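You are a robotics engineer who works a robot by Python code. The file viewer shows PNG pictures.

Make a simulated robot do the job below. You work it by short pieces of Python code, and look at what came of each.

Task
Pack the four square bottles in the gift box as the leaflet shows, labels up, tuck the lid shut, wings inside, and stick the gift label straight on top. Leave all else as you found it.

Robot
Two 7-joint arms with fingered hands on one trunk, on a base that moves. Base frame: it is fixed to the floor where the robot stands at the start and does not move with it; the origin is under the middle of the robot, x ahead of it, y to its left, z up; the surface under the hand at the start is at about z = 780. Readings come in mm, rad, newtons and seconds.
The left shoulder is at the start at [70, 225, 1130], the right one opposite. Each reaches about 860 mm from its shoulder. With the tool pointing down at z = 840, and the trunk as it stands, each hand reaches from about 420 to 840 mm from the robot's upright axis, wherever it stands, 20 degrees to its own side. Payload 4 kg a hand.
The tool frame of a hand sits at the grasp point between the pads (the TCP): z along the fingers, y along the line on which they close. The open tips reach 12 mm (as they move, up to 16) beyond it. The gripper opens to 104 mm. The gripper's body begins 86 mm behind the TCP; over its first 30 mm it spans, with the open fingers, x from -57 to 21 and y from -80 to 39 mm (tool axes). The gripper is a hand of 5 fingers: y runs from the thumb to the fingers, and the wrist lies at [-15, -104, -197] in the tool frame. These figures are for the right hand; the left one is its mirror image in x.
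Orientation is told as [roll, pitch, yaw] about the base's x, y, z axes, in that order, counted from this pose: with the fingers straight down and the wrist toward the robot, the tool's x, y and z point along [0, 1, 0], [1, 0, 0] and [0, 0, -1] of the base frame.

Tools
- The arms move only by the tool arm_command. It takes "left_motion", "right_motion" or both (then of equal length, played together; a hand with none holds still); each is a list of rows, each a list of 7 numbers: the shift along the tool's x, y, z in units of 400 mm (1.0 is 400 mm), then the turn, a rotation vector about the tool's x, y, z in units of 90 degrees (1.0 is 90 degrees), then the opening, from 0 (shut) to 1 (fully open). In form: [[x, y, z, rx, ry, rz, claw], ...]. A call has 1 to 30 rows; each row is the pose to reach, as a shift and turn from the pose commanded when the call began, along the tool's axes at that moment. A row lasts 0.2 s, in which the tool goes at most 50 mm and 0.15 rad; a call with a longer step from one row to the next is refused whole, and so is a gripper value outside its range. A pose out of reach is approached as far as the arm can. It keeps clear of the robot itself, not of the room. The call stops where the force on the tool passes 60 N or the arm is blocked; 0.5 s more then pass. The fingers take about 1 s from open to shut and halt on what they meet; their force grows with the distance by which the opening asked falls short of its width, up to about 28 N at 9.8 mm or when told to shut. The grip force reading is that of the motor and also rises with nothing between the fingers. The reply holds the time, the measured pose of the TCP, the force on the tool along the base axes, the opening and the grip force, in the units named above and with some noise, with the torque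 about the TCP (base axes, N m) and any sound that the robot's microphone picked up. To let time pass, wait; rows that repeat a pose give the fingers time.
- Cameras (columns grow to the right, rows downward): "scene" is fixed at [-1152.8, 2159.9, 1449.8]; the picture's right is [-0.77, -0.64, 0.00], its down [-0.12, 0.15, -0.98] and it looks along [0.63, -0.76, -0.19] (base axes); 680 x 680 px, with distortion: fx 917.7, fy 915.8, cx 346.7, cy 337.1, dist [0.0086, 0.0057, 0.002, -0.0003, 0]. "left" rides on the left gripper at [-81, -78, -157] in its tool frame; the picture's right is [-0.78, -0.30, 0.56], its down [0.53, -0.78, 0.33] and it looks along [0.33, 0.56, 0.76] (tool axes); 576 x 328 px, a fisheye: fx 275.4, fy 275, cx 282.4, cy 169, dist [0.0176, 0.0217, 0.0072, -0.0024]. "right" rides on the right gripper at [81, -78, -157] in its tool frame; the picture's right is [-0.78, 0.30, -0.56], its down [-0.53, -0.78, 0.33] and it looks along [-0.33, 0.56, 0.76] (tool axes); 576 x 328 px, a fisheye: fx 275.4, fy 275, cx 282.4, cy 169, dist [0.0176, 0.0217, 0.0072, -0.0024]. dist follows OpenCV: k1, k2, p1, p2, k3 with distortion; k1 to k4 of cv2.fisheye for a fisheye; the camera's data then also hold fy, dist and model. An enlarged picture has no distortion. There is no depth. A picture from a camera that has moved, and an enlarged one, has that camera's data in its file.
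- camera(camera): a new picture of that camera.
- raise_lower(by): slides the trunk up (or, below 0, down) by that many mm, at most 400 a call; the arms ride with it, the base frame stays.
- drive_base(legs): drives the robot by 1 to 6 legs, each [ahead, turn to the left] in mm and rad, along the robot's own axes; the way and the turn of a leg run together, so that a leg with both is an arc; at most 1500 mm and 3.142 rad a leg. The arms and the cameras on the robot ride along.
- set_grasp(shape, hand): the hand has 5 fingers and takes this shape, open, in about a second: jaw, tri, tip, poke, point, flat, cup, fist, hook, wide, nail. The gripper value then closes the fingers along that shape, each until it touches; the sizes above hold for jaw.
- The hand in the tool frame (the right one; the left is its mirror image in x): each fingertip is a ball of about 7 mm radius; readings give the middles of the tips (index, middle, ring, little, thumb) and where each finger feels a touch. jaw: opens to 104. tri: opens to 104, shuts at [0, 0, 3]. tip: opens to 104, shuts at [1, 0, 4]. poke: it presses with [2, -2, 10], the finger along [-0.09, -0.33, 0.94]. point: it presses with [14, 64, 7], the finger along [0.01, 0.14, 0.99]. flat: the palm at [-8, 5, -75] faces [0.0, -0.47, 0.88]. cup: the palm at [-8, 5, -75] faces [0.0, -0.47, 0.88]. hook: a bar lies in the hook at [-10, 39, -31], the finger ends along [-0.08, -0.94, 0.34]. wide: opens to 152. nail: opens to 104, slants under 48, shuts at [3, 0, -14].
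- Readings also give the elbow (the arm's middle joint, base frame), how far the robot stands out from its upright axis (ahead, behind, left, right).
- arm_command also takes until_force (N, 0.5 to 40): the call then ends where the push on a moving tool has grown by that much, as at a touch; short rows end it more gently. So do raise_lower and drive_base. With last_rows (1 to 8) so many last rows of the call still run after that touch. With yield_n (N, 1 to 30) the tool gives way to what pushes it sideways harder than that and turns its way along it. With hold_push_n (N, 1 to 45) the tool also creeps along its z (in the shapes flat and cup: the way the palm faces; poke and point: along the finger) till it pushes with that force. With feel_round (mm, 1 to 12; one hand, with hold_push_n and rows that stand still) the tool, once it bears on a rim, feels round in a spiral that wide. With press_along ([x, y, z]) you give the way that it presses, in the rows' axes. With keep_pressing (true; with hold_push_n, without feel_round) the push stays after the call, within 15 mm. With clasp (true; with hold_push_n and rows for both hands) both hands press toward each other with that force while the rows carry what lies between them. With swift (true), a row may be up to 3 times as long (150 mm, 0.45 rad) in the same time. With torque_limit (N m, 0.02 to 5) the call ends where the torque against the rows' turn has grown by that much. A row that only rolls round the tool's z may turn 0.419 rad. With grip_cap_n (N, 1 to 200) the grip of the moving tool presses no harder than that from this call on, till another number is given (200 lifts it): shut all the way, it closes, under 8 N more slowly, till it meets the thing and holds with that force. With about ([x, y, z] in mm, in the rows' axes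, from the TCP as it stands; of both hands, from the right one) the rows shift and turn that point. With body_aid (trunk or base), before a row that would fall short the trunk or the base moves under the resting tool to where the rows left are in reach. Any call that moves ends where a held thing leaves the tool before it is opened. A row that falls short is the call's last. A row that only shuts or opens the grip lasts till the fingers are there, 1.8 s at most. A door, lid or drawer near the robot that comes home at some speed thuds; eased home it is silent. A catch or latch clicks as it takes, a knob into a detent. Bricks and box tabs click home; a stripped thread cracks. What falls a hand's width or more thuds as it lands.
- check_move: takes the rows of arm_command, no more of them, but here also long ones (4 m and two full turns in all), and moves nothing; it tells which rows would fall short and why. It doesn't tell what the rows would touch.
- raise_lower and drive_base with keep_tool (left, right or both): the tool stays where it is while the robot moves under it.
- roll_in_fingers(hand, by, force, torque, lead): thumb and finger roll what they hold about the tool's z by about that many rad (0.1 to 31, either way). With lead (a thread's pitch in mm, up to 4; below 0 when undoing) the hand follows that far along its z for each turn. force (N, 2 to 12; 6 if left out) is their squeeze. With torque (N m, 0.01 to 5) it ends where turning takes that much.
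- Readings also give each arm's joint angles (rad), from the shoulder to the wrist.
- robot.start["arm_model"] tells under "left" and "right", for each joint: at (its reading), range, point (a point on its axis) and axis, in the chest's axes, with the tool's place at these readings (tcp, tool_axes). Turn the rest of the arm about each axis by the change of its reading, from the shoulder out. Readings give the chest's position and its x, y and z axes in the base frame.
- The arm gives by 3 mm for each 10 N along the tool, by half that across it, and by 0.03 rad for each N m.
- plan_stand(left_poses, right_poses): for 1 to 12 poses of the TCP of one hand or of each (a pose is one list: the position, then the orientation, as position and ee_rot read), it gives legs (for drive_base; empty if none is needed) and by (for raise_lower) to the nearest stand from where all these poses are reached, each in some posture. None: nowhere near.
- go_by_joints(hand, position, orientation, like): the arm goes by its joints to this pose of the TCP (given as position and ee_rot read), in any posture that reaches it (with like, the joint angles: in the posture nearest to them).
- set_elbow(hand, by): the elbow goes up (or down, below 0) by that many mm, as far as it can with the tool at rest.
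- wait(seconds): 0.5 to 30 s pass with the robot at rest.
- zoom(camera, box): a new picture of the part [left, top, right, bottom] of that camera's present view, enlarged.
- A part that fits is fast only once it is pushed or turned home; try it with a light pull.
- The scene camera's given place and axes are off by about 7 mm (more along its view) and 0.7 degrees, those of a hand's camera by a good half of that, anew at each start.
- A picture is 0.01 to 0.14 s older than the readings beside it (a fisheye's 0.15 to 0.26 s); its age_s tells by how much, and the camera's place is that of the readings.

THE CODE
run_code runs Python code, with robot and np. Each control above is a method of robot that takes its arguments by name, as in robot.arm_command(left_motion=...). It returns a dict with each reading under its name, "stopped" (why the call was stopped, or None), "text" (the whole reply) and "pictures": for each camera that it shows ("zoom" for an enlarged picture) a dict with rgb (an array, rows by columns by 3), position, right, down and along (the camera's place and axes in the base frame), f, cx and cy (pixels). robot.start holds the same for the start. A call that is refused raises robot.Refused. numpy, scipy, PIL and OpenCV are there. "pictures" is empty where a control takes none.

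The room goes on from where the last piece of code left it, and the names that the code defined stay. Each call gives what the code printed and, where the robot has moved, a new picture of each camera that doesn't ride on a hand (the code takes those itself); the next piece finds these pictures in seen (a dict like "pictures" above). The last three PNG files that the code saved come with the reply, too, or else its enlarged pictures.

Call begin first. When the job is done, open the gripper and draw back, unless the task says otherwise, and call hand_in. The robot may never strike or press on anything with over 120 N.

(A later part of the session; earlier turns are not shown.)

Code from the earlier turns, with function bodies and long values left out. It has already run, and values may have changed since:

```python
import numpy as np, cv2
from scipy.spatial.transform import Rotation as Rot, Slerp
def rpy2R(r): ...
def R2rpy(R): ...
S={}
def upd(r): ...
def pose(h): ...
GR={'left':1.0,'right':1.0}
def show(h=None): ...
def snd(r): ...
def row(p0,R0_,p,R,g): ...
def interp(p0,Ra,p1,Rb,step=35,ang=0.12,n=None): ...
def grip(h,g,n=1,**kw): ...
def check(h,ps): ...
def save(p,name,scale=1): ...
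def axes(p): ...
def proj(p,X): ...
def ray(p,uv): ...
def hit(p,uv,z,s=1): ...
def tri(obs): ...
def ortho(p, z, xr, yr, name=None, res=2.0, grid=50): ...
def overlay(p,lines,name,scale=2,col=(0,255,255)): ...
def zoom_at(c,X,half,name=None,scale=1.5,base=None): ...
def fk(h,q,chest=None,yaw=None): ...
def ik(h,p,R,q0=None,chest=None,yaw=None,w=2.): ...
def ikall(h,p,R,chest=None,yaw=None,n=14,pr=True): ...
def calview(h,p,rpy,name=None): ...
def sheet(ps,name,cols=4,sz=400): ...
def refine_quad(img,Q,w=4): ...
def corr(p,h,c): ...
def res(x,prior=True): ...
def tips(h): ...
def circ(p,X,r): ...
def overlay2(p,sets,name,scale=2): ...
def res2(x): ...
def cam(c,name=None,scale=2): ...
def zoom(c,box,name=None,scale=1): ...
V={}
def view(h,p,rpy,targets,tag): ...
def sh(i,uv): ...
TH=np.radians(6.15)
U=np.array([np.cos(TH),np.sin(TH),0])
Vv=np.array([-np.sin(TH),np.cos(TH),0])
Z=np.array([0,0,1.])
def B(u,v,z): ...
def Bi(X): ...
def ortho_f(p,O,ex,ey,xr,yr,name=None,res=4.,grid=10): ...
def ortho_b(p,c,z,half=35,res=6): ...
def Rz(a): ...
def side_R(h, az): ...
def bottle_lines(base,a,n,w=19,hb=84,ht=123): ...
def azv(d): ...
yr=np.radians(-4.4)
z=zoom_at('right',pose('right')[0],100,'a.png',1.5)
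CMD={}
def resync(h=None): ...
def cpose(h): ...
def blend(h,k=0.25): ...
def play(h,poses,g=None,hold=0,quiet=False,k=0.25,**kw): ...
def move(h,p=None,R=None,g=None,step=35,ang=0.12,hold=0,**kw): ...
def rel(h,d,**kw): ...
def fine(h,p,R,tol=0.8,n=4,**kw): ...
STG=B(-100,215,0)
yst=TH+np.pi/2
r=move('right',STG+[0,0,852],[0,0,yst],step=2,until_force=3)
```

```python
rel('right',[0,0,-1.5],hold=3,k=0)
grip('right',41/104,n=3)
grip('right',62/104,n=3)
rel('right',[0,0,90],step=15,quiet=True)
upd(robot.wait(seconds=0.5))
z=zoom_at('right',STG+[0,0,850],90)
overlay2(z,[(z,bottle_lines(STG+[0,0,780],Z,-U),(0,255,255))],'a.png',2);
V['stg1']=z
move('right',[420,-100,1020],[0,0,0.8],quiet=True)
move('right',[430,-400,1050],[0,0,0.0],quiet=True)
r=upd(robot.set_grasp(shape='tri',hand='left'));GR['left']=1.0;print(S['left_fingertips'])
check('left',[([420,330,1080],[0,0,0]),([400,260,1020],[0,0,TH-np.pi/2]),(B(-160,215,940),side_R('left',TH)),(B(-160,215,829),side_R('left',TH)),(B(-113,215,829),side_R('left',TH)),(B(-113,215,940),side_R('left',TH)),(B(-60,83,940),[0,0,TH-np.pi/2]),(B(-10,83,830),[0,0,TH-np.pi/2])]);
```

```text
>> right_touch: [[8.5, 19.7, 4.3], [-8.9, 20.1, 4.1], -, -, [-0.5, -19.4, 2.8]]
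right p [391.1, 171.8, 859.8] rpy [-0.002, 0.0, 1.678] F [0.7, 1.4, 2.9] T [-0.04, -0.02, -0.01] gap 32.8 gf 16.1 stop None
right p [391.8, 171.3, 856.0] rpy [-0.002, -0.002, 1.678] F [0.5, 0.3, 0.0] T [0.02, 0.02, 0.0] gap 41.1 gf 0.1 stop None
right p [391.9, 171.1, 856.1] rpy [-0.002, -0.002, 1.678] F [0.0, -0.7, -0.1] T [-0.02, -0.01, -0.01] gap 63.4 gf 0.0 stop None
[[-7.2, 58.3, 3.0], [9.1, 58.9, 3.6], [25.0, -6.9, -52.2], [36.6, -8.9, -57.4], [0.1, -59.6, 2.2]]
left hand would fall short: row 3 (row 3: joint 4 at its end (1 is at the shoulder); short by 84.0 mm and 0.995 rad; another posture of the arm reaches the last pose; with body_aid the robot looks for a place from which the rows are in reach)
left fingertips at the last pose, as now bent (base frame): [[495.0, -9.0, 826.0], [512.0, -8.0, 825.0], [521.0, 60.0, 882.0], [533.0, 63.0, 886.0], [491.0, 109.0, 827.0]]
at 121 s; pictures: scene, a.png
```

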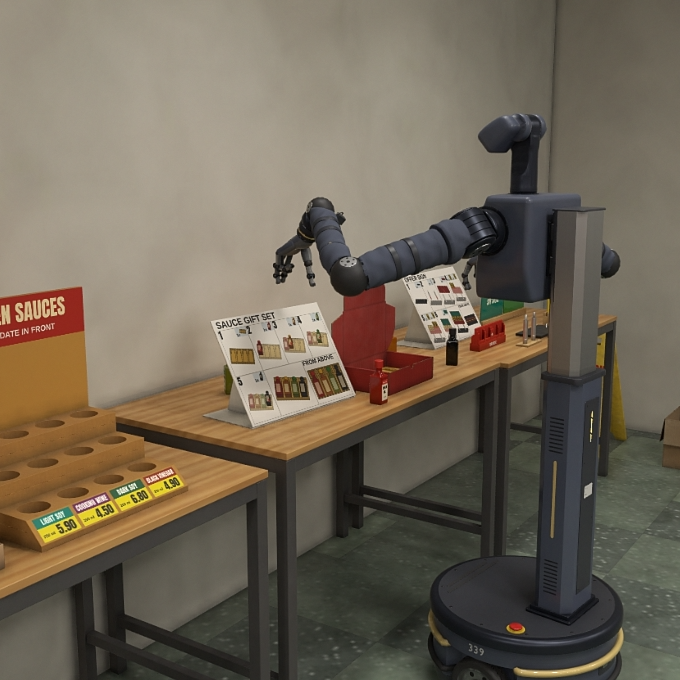

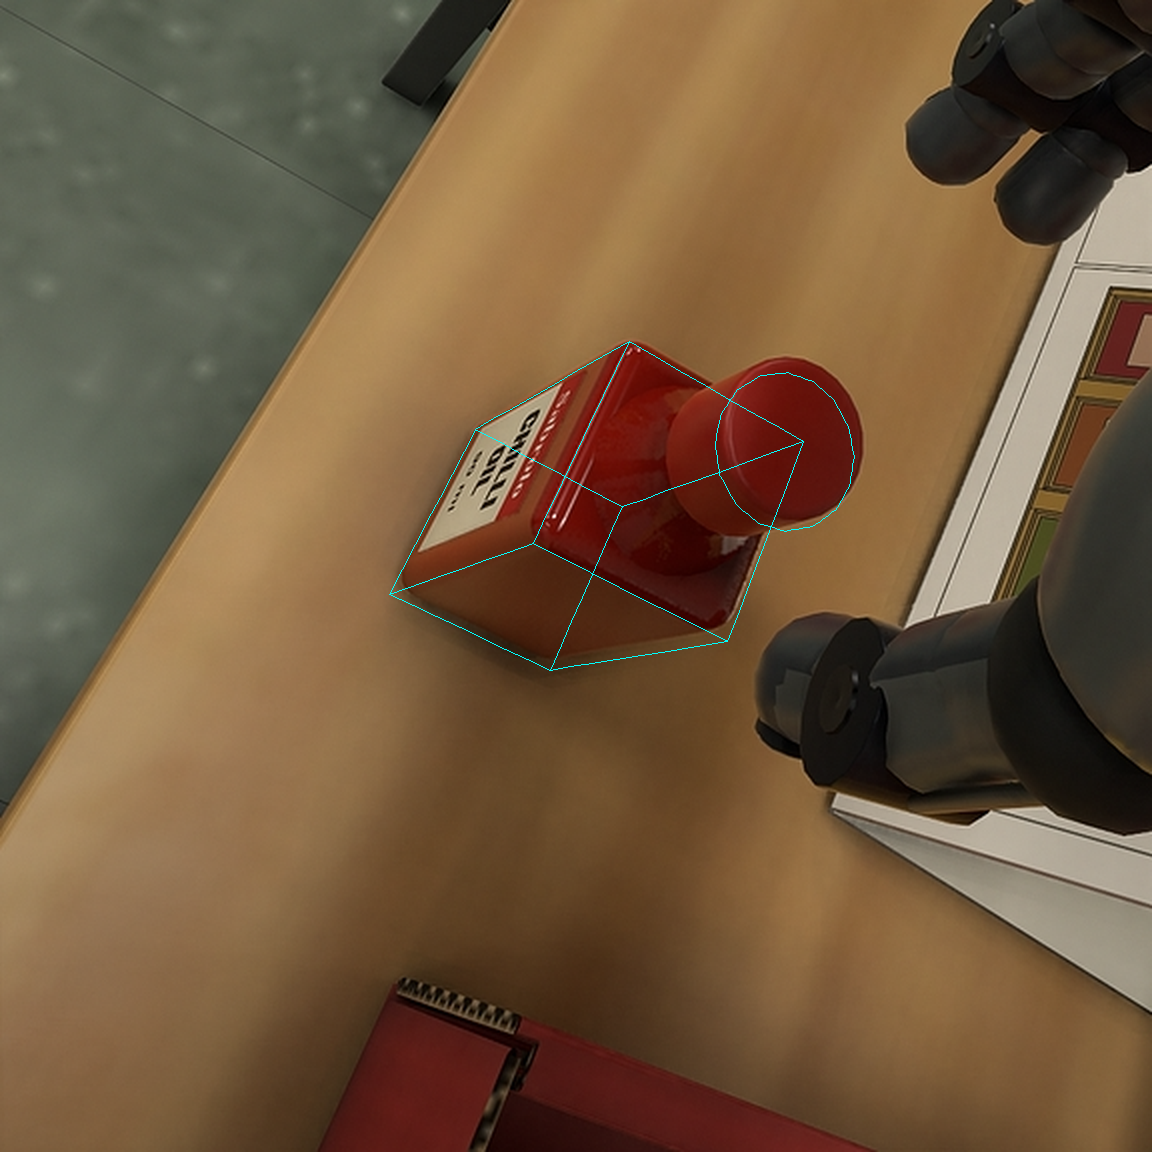

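```python
def check(h,ps,pr=True):
    p0,Ra=cpose(h)
    rows=[row(p0,Ra,p,(rpy2R(R) if np.array(R).shape==(3,) else R),GR[h]) for p,R in ps]
    r=robot.check_move(**{h+'_motion':rows})
    if pr: print(r['text'].split('\n')[0])
    return r
RD=rpy2R([0,0,TH-np.pi/2]);RS=side_R('left',TH)
move('left',[430,330,1090],[0,0,-0.5],quiet=True)
move('left',B(-110,215,1000),RD,g=62/104)
print(S['left_joint angles'],S['left_elbow'])
for tgt in (B(-160,215,940),B(-110,215,980),B(-60,215,1000),B(-180,215,880),B(-180,300,900),B(-160,120,940)):
    ps=interp(*cpose('left'),tgt,RS,n=12)
    check('left',ps)
q=np.array(S['left_joint angles'])
for p,R in interp(*cpose('left'),B(-160,215,940),RS,n=12):
    q,e=ik('left',p,R,q);print(q,round(e,1),fk('left',q)[2][3].round())
```

```text
left p [381.6, 170.9, 998.8] rpy [0.001, 0.005, -1.463] F [0.0, 0.4, 0.1] T [-0.01, 0.01, -0.01] gap 61.7 gf 0.1 stop None
[0.562, 1.028, -0.684, 2.187, 1.513, -1.248, -0.588] [181.8, 502.7, 1139.1]
left hand would fall short: row 5, 6, 7, 8, 9, 10, 11, 12 (row 5: joint 4 at its end (1 is at the shoulder); short by 6.0 mm and 0.122 rad; another posture of the arm reaches the last pose; with body_aid the robot looks for a place from which the rows are in reach)
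left hand would fall short: row 6, 7, 8, 9, 10, 11, 12 (row 6: joint 4 at its end (1 is at the shoulder); short by 2.0 mm and 0.157 rad; another posture of the arm reaches the last pose; with body_aid the robot looks for a place from which the rows are in reach)
every row is in reach
every row is in reach
every row is in reach
left hand would fall short: row 5, 6, 7, 8, 9, 10, 11, 12 (row 5: joint 4 at its end (1 is at the shoulder); short by 9.0 mm and 0.122 rad; another posture of the arm reaches the last pose; with body_aid the robot looks for a place from which the rows are in reach)
[ 0.49  1.08 -0.67  2.28  1.39 -1.14 -0.59] 0.0 [ 162.  510. 1143.]
[ 0.41  1.13 -0.67  2.37  1.23 -1.03 -0.57] 0.0 [ 144.  518. 1149.]
[ 0.3   1.17 -0.66  2.45  1.04 -0.92 -0.54] 0.0 [ 126.  524. 1154.]
[ 0.17  1.2  -0.65  2.51  0.79 -0.83 -0.49] 0.0 [ 107.  528. 1156.]
[-0.    1.18 -0.59  2.51  0.57 -0.73 -0.49] 8.6 [  85.  526. 1148.]
[-0.23  1.12 -0.49  2.51  0.32 -0.64 -0.52] 12.6 [  52.  518. 1131.]
[-0.44  1.02 -0.4   2.51  0.09 -0.55 -0.58] 9.0 [   9.  502. 1112.]
[-0.6   0.91 -0.34  2.51 -0.11 -0.45 -0.63] 0.0 [ -33.  481. 1100.]
[-0.72  0.78 -0.29  2.45 -0.27 -0.27 -0.7 ] 0.0 [ -74.  452. 1090.]
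[-0.8   0.63 -0.24  2.37 -0.38 -0.07 -0.79] 0.0 [-110.  416. 1081.]
[-0.84  0.49 -0.19  2.28 -0.44  0.14 -0.89] 0.0 [-135.  378. 1073.]
[-0.85  0.37 -0.15  2.17 -0.46  0.35 -1.01] 0.0 [-149.  343. 1064.]
at 125 s; pictures: scene
```

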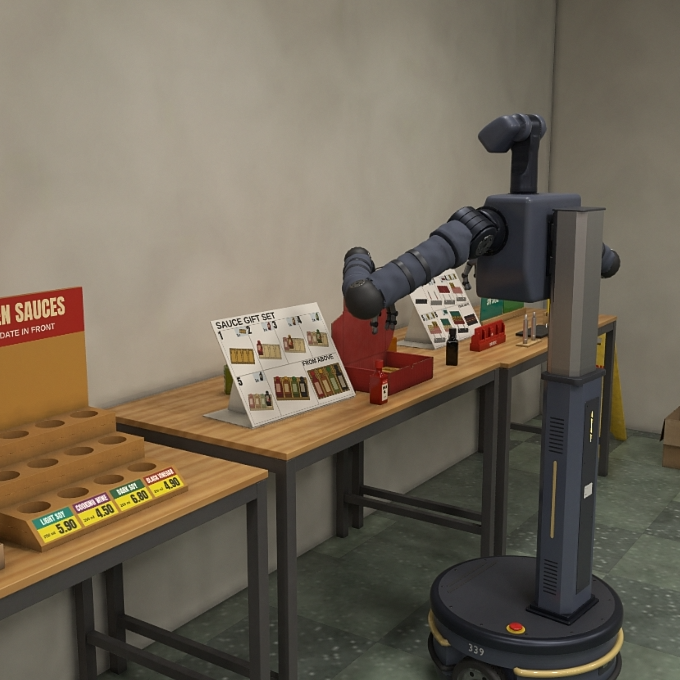

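```python
def trunk(by,**kw):
    r=upd(robot.raise_lower(by=by,**kw));resync();snd(r);print('chest',S['chest position']);return r
trunk(50)
move('left',B(-160,217,960),RD,quiet=True)
ps=interp(*cpose('left'),B(-175,217,870),RS,ang=0.1)
r=check('left',ps+[(B(-160,217,829),RS),(B(-113,217,829),RS),(B(-113,217,930),RS),(B(-60,150,950),RD)])
if 'every row' in r['text']:
    play('left',ps,hold=1)
    print(S['left_joint angles'],S['left_elbow'])
    move('left',B(-150,217,845),RS,step=10,until_force=4)
    upd(robot.wait(seconds=0.5))
    z=zoom_at('left',STG+[0,0,830],110);V['stg2']=z
    overlay2(z,[(z,bottle_lines(B(-100,217,780),Z,-U),(0,255,255))],'a.png',2);
    zoom_at('scene',pose('left')[0]+[-50,0,0],80,'b.png',1.2);
```

```text
chest [1.1, 0.2, 1329.1]
every row is in reach
left p [317.0, 164.8, 870.0] rpy [1.57, -0.006, -1.463] F [-1.1, 0.1, -0.4] T [0.0, -0.01, -0.02] gap 61.7 gf 0.0 stop None
[-0.73, 0.175, -0.094, 1.716, -0.557, 0.707, -1.054] [-132.3, 281.9, 1078.8]
left p [345.0, 167.3, 844.8] rpy [1.569, -0.006, -1.463] F [-0.5, -0.7, 0.0] T [0.03, -0.01, 0.01] gap 61.7 gf 0.0 stop None
at 133 s; pictures: scene, a.png, b.png
```

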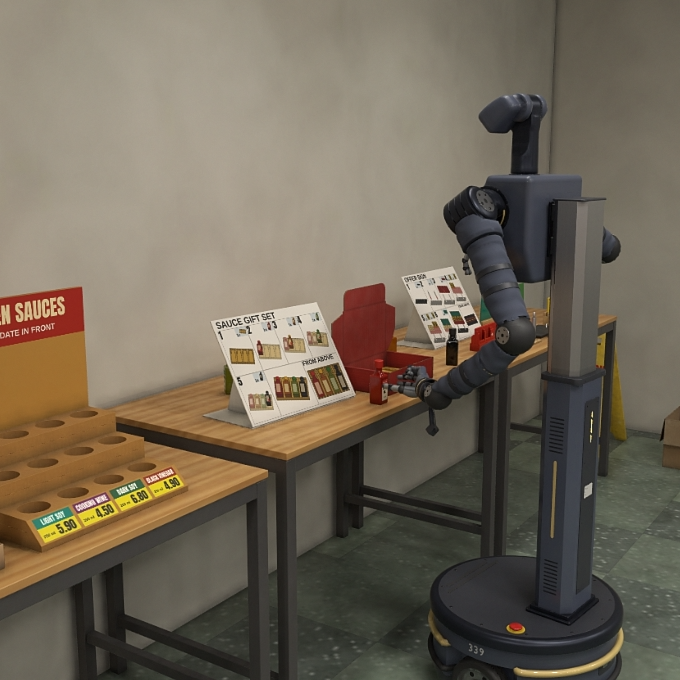

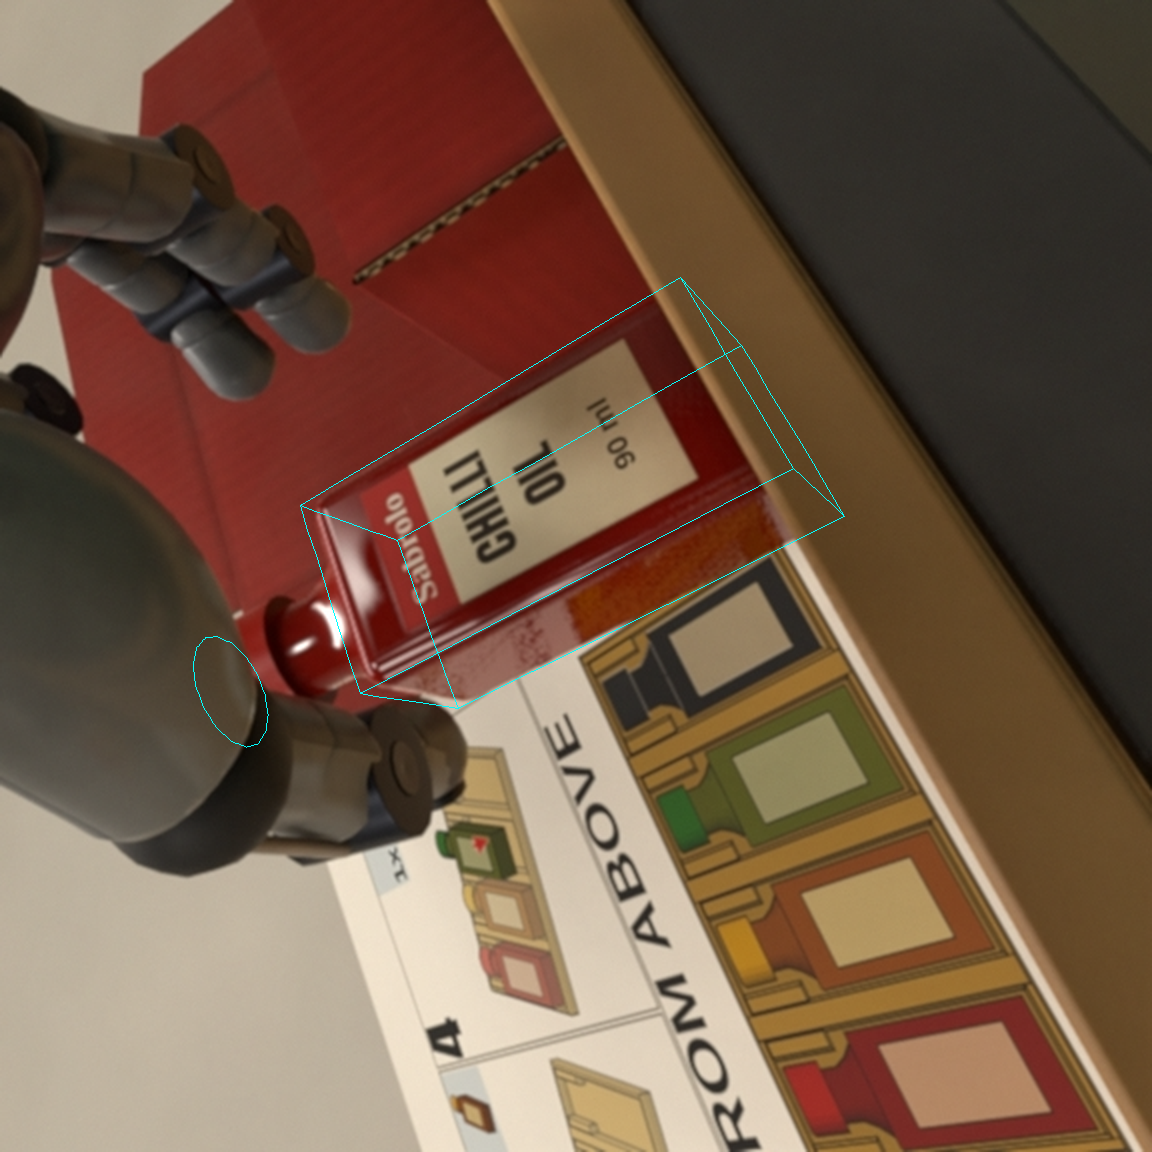

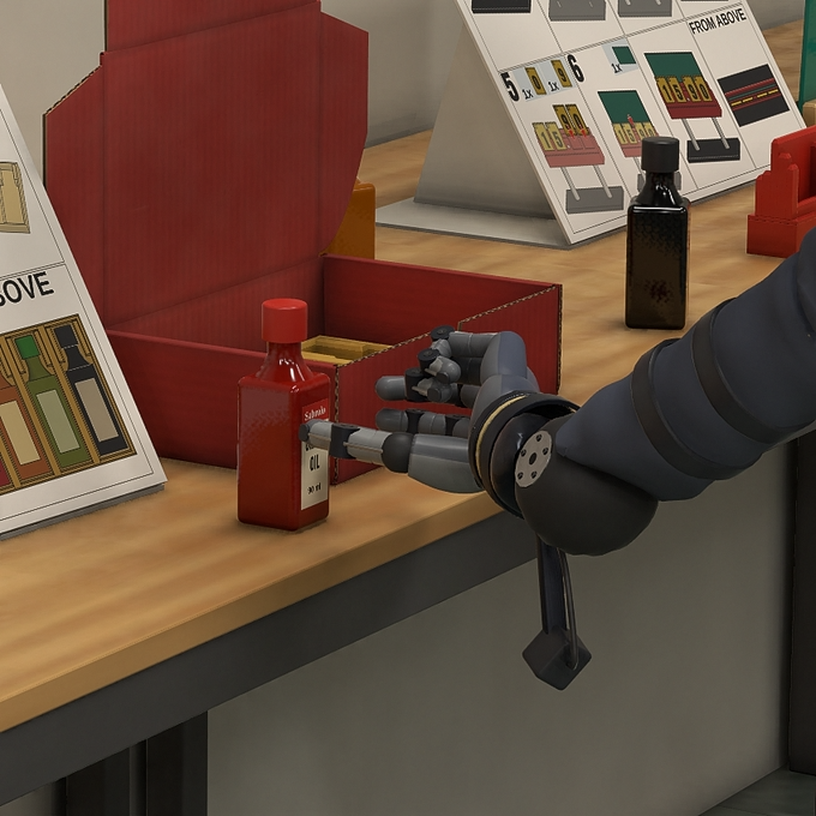

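```python
def toolframe(h,X):
    p,R=pose(h);return R.T@(np.array(X)-p)
move('left',B(-140,217,827),RS,step=8,until_force=4,quiet=True)
r=move('left',B(-113,217,827),RS,step=5,until_force=3)
fine('left',B(-113,217,827),RS)
grip('left',46/104,n=2)
r=grip('left',0,n=2,grip_cap_n=18);print(S['left_fingertips'])
print('base in tool',toolframe('left',B(-100,217,780)))
HB=toolframe('left',B(-100,217,780))
rel('left',[0,0,30],step=6,hold=3)
z=zoom_at('left',pose('left')[0],110)
def held_lines(h,HB):
    p,R=pose(h);s=1 if h=='left' else -1
    return bottle_lines(p+R@HB,s*R[:,0],-R[:,2])
overlay2(z,[(z,held_lines('left',HB),(0,255,255))],'a.png',2);
zoom_at('scene',pose('left')[0],40,'b.png',1.2);
```

```text
left p [379.0, 171.9, 826.5] rpy [1.569, -0.006, -1.463] F [1.0, 0.3, -0.1] T [-0.01, -0.02, 0.01] gap 61.7 gf 0.2 stop None
left p [379.0, 171.9, 826.5] rpy [1.569, -0.006, -1.463] F [1.0, 0.3, -0.1] T [-0.01, -0.02, 0.01] gap 61.7 gf 0.2 stop None
   err [-0.23  0.4  -0.5 ] [-6.16  1.14  0.45]
left p [379.1, 171.8, 826.3] rpy [1.569, -0.006, -1.463] F [0.2, 0.3, 0.1] T [0.03, 0.0, 0.01] gap 45.4 gf 0.2 stop None
   >> left_touch: [[-9.2, 18.4, 4.3], [9.4, 19.5, 4.1], -, -, [-0.7, -20.8, 3.5]]
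left p [379.4, 171.8, 826.4] rpy [1.569, -0.006, -1.463] F [-0.7, -0.5, -0.9] T [0.02, 0.02, 0.02] gap 34.9 gf 18.1 stop None
[[-8.9, 23.2, 3.8], [8.9, 23.6, 3.5], [25.4, -6.4, -62.6], [36.8, -8.0, -68.1], [-1.0, -26.3, 2.9]]
base in tool [-46.38   0.01  12.89]
   >> left_touch: [[-8.3, 19.3, 4.3], [8.9, 19.2, 4.5], -, -, [0.6, -20.7, 3.6]]
left p [378.9, 172.5, 857.3] rpy [1.572, 0.001, -1.461] F [0.2, 0.3, -1.0] T [0.0, 0.03, 0.03] gap 34.9 gf 18.4 stop None
at 141 s; pictures: scene, a.png, b.png
```

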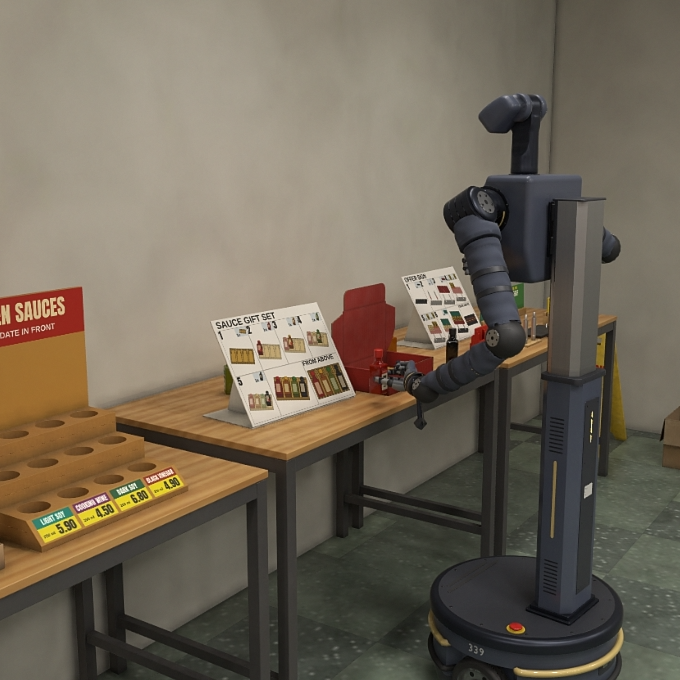

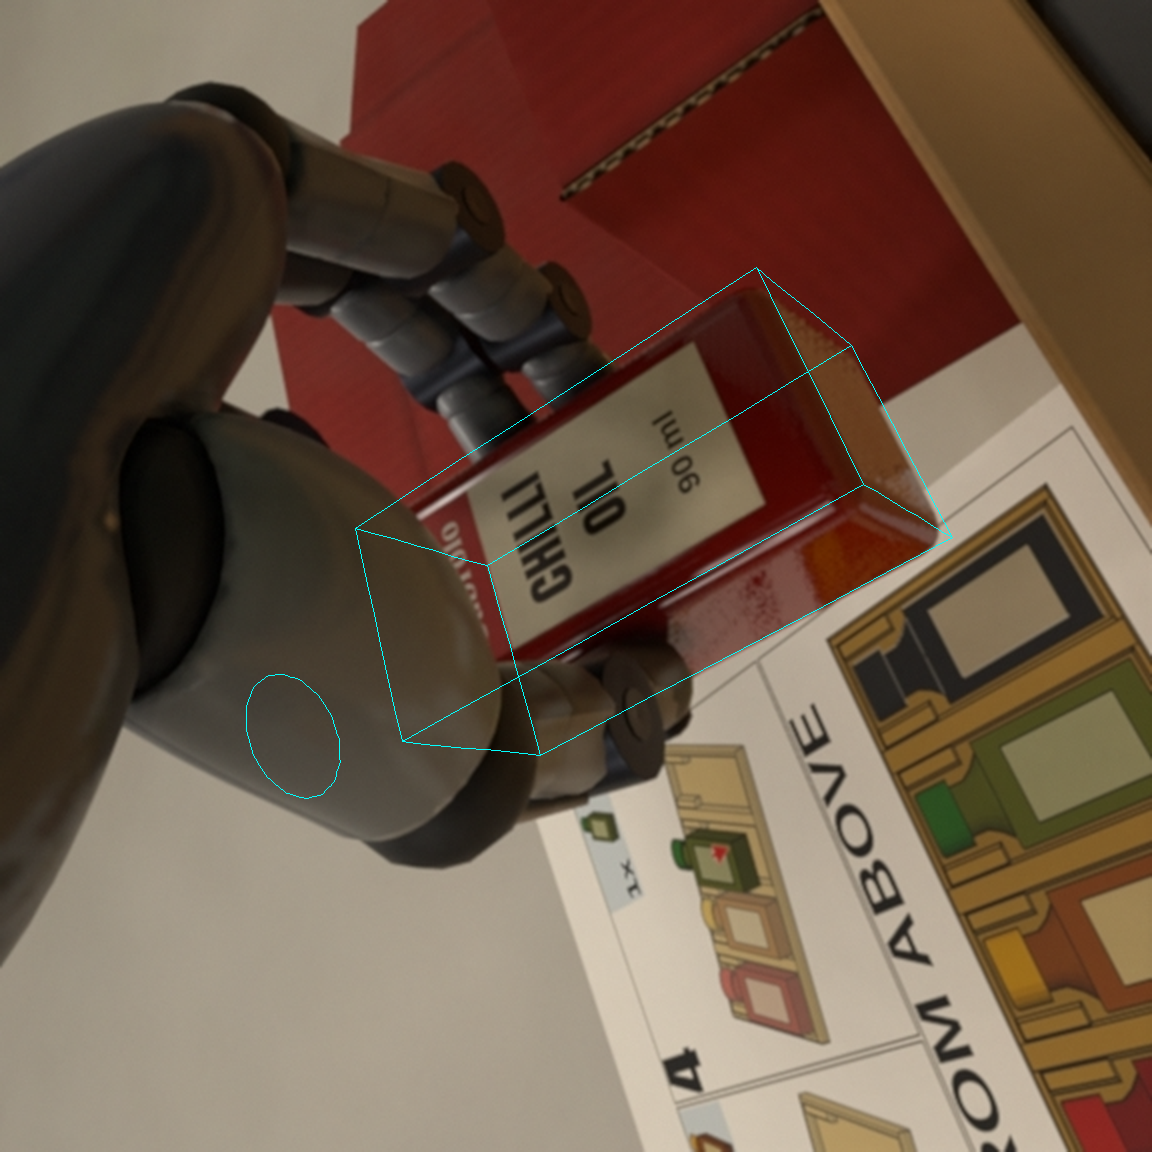

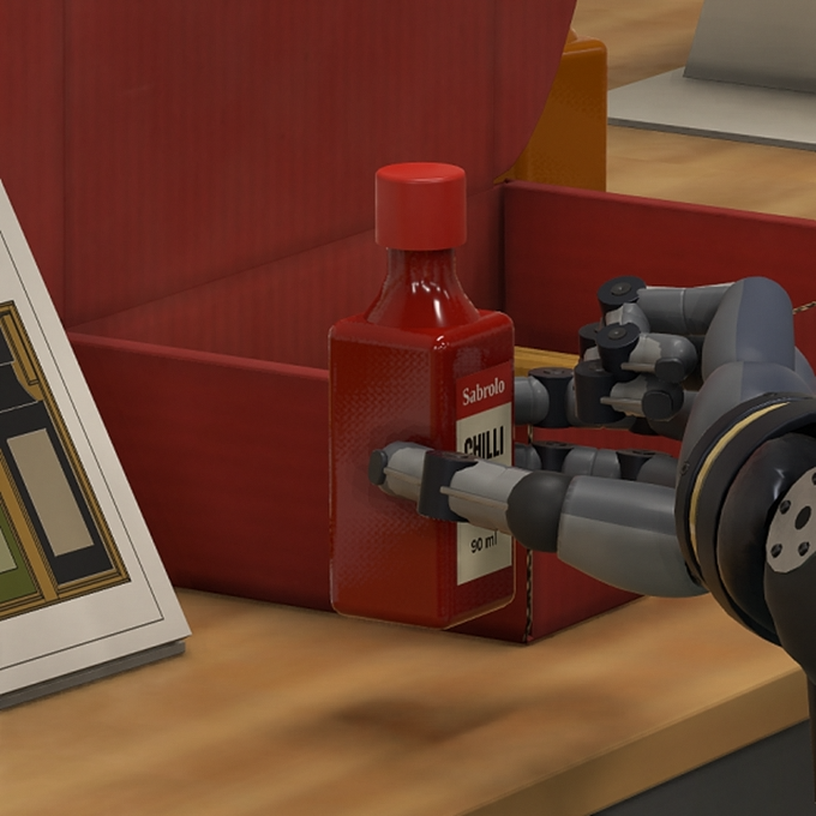

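```python
SV=[83.0,28.0,-27.0,-82.0]
def slot_lines(z=802.5):
    L=[]
    for v in SV: L.append([B(-61,v+22.5,z),B(70,v+22.5,z),B(70,v-22.5,z),B(-61,v-22.5,z),B(-61,v+22.5,z)])
    L.append([B(-82,126,850),B(82,126,850),B(82,-126,850),B(-82,-126,850),B(-82,126,850)])
    return L
ps=interp(*cpose('left'),B(-95,180,905),RS,step=15)+interp(B(-95,180,905),RS,B(-25,90,915),RD,ang=0.08)
r=check('left',ps[::2]+[(B(-10,82,830),RD)])
if 'every row' in r['text']:
    play('left',ps,hold=1)
    move('left',B(-10,82,895),RD,step=10,hold=1)
    upd(robot.wait(seconds=0.5))
    print(S['left_joint angles'],S['left_elbow'])
    z=zoom_at('left',B(-10,60,830),125);V['pl1']=z
    overlay2(z,[(z,held_lines('left',HB),(0,255,255)),(z,slot_lines(),(0,255,0))],'a.png',2);
    zoom_at('scene',pose('left')[0],50,'b.png',1.2);
```

```text
every row is in reach
   >> left_touch: [[-8.7, 19.3, 4.7], [9.2, 18.3, 3.5], -, -, [0.0, -20.9, 3.2]]
left p [479.8, 52.1, 915.8] rpy [-0.001, 0.002, -1.467] F [-0.3, 0.3, -1.9] T [-0.01, 0.03, -0.05] gap 34.1 gf 18.1 stop None
   >> left_touch: [[-7.6, 20.6, 3.8], [7.9, 18.9, 4.2], -, -, [-0.9, -19.4, 3.3]]
left p [495.8, 47.9, 894.3] rpy [-0.001, 0.002, -1.467] F [0.0, 0.7, -1.9] T [-0.01, 0.0, 0.0] gap 32.3 gf 18.3 stop None
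[0.646, 0.449, -0.916, 1.492, 1.213, -1.133, -0.817] [264.9, 354.4, 1094.7]
at 148 s; pictures: scene, a.png, b.png
```

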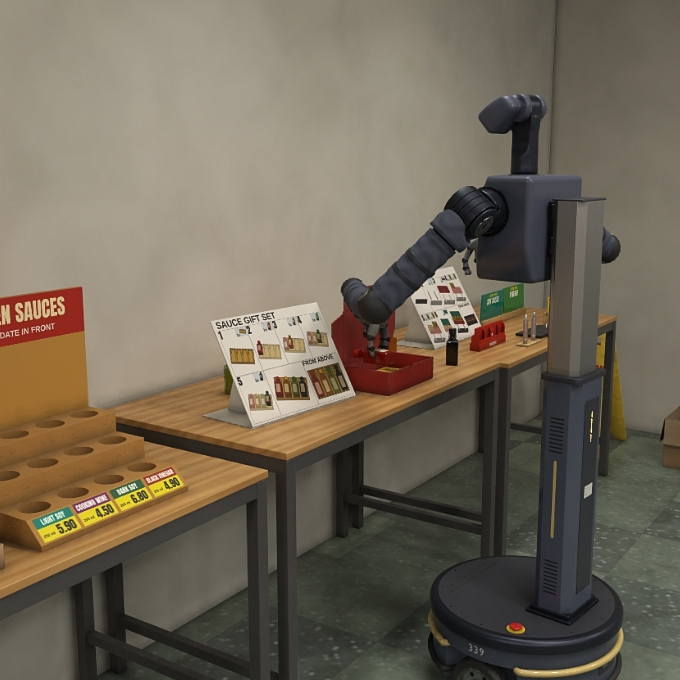

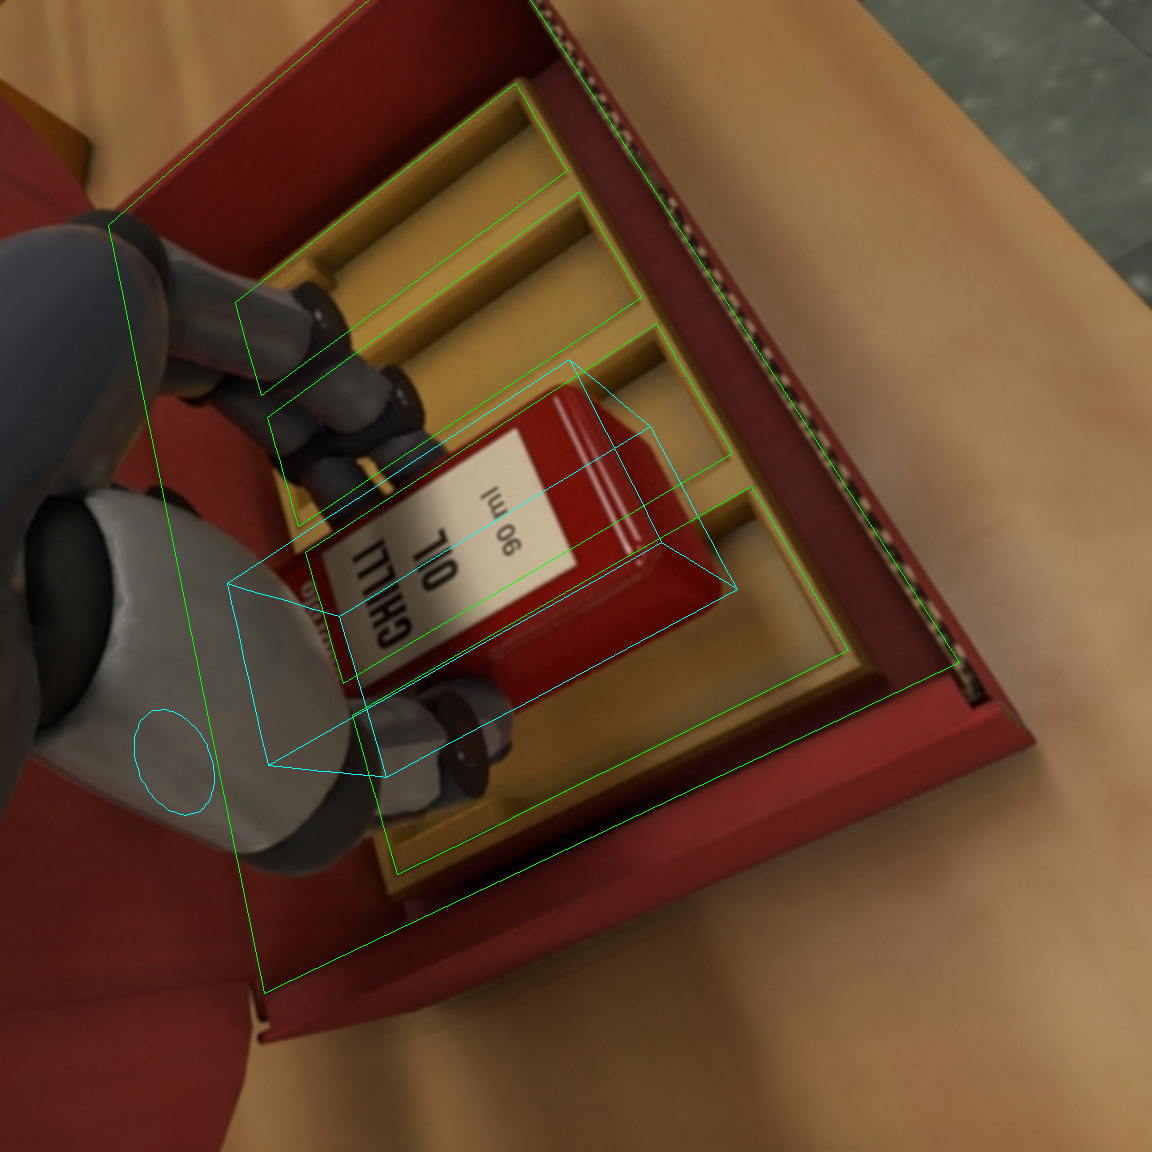

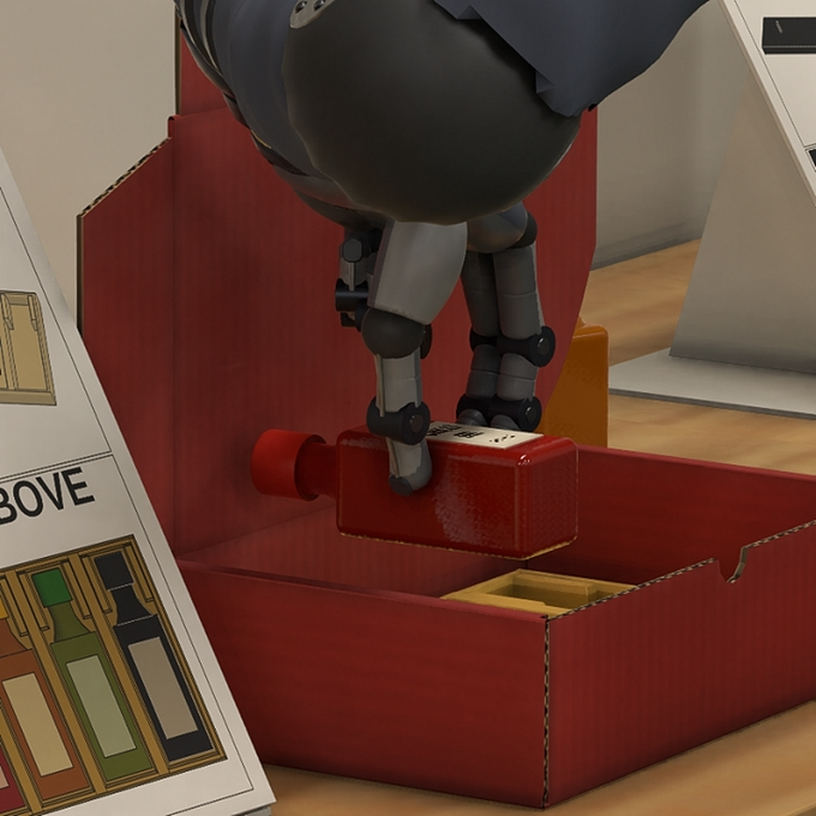

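```python
def RU(a): return Rot.from_rotvec(U*a).as_matrix()
def RV(a): return Rot.from_rotvec(Vv*a).as_matrix()
R1_=RU(np.radians(3))@RD   # top leans to -v
print(R1_@np.array([0,0,-100]))
move('left',B(-11,80.5,850),R1_,step=6,until_force=3,quiet=True)
fine('left',B(-11,80.5,846),R1_)
r=move('left',B(-11,80.5,818),R1_,step=1.5,until_force=2.5)
print(Bi(pose('left')[0]))
upd(robot.wait(seconds=0.5));print(S.get('left_touch'),S['left_wrist_force'])
z=zoom_at('left',B(-20,80,815),100);V['pl2']=z
overlay2(z,[(z,held_lines('left',HB),(0,255,255)),(z,slot_lines(),(0,255,0))],'a.png',2);
zoom_at('scene',pose('left')[0],40,'b.png',1.2);
```

```text
[ 0.56 -5.2  99.86]
left p [494.9, 46.4, 846.0] rpy [-0.005, 0.053, -1.459] F [-0.2, 0.5, -2.0] T [0.02, 0.0, -0.01] gap 32.3 gf 18.3 stop None
   err [-0.37 -0.31  0.  ] [0.09 5.03 4.72]
   >> left_touch: [[-9.2, 19.4, 3.9], [8.6, 20.6, 4.0], -, -, [0.7, -20.8, 4.1]]
   >> stopped in row 19 (left hand): the force on the tool changed by as much as was asked; the commanded pose now lies on the row's line, as far along as the tool got
left p [496.1, 48.9, 820.9] rpy [-0.005, 0.054, -1.461] F [-0.3, -0.5, -3.2] T [0.01, 0.0, -0.02] gap 32.5 gf 18.1 stop stopped in row 19 (left hand): the force on the tool changed by as much as was asked; the commanded pose now lies on the row's line, as far along as the tool got
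[ -9.94  82.59 820.9 ]
[[-8.8, 19.5, 4.8], [8.1, 19.1, 4.2], None, None, [-0.7, -21.1, 3.1]] [-0.8, 0.0, -1.4]
at 156 s; pictures: scene, a.png, b.png
```

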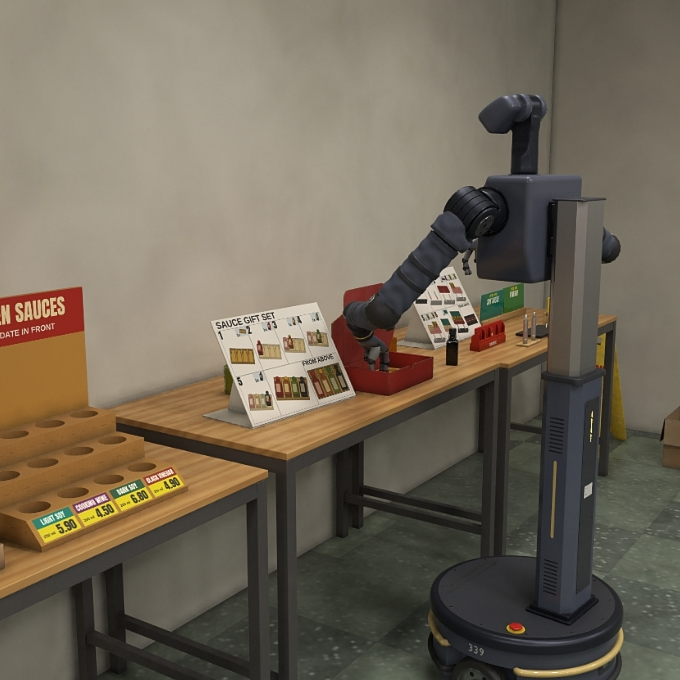

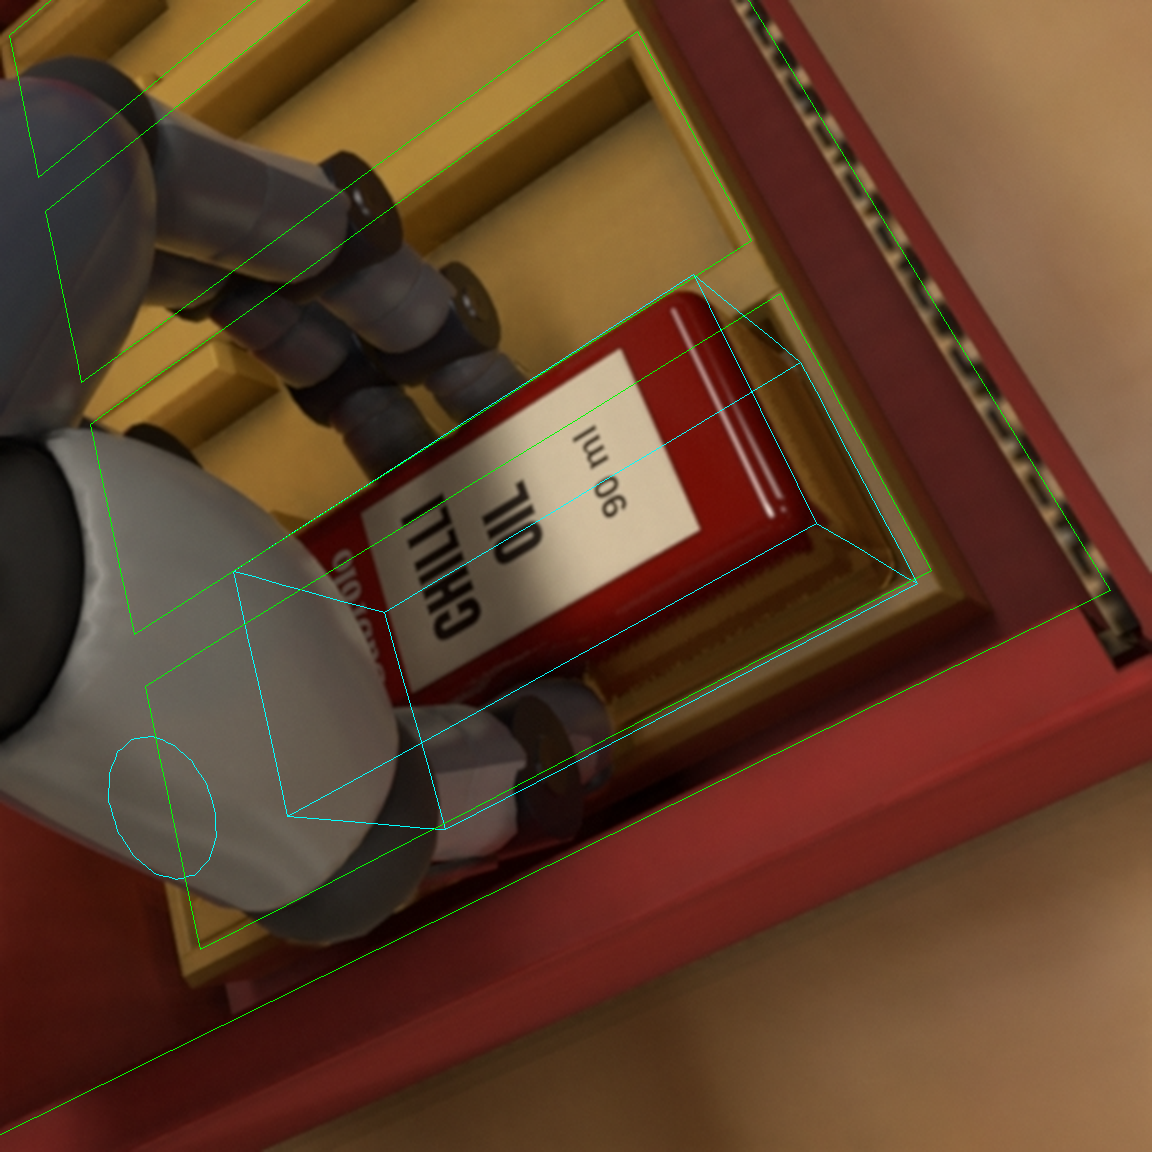

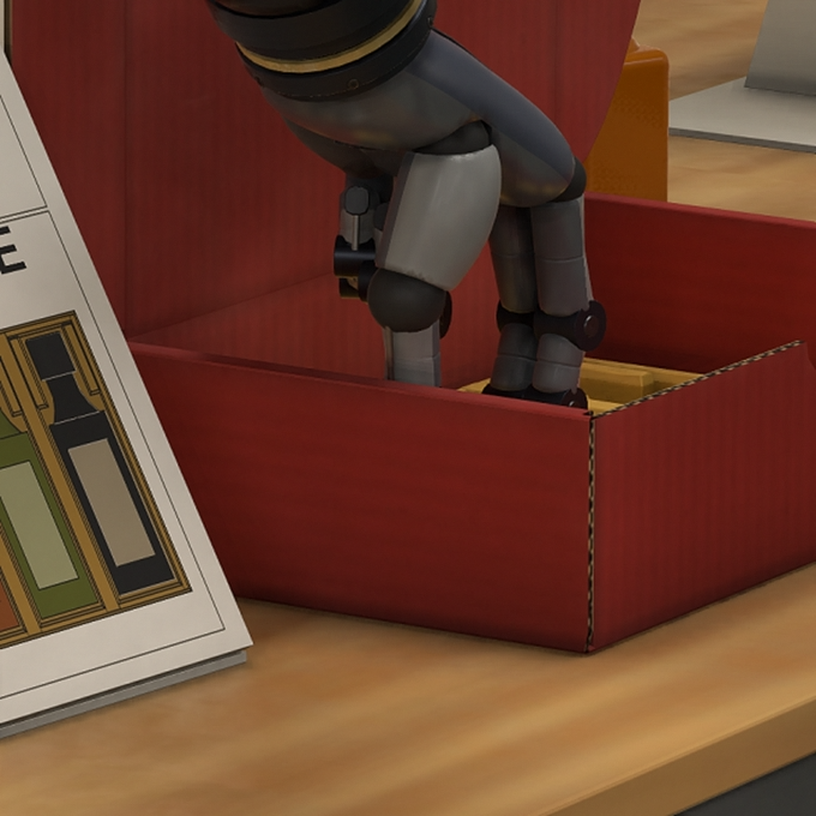

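```python
rel('left',-1.0*Z-0.7*Vv,hold=2,k=0)
grip('left',41/104,n=4);print(S['left_fingertips'])
rel('left',-0.8*Vv,hold=1,k=0)
r=rel('left',22*Z-1*Vv,step=3,until_force=3)
if not r['stopped']:
    move('left',B(-15,50,920),RD,step=12,quiet=True)
upd(robot.wait(seconds=0.5))
z=zoom_at('left',B(-5,60,815),125);V['pl3']=z
overlay2(z,[(z,bottle_lines(B(-57,83,808),U,Z),(0,255,255)),(z,slot_lines(),(0,255,0))],'a.png',2);
```

```text
>> left_touch: [[-7.8, 18.7, 5.2], [9.0, 18.5, 4.8], -, -, [0.7, -21.5, 3.4]]
left p [495.6, 46.5, 819.9] rpy [-0.006, 0.052, -1.459] F [-0.2, -0.4, -0.7] T [-0.03, -0.01, -0.03] gap 32.5 gf 17.9 stop None
   >> left_touch: [-, -, -, -, [-0.7, -48.8, -27.4]]
left p [495.9, 45.3, 817.9] rpy [-0.006, 0.052, -1.459] F [0.1, -1.1, -0.5] T [-0.01, 0.01, -0.04] gap 42.9 gf 0.0 stop None
[[-9.0, 28.5, 4.0], [8.8, 28.5, 4.4], [24.9, -4.3, -65.7], [36.2, -5.5, -69.5], [-0.3, -30.0, 2.4]]
   >> left_touch: [-, -, -, -, [-0.6, -48.9, -27.2]]
left p [495.9, 45.4, 818.0] rpy [-0.006, 0.052, -1.459] F [0.4, -1.0, -1.2] T [-0.02, 0.0, -0.04] gap 42.9 gf 0.1 stop None
left p [495.4, 44.9, 841.5] rpy [-0.006, 0.052, -1.459] F [-0.1, 0.7, -0.4] T [-0.02, -0.02, 0.01] gap 39.3 gf 0.1 stop None
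at 164 s; pictures: scene, a.png
```

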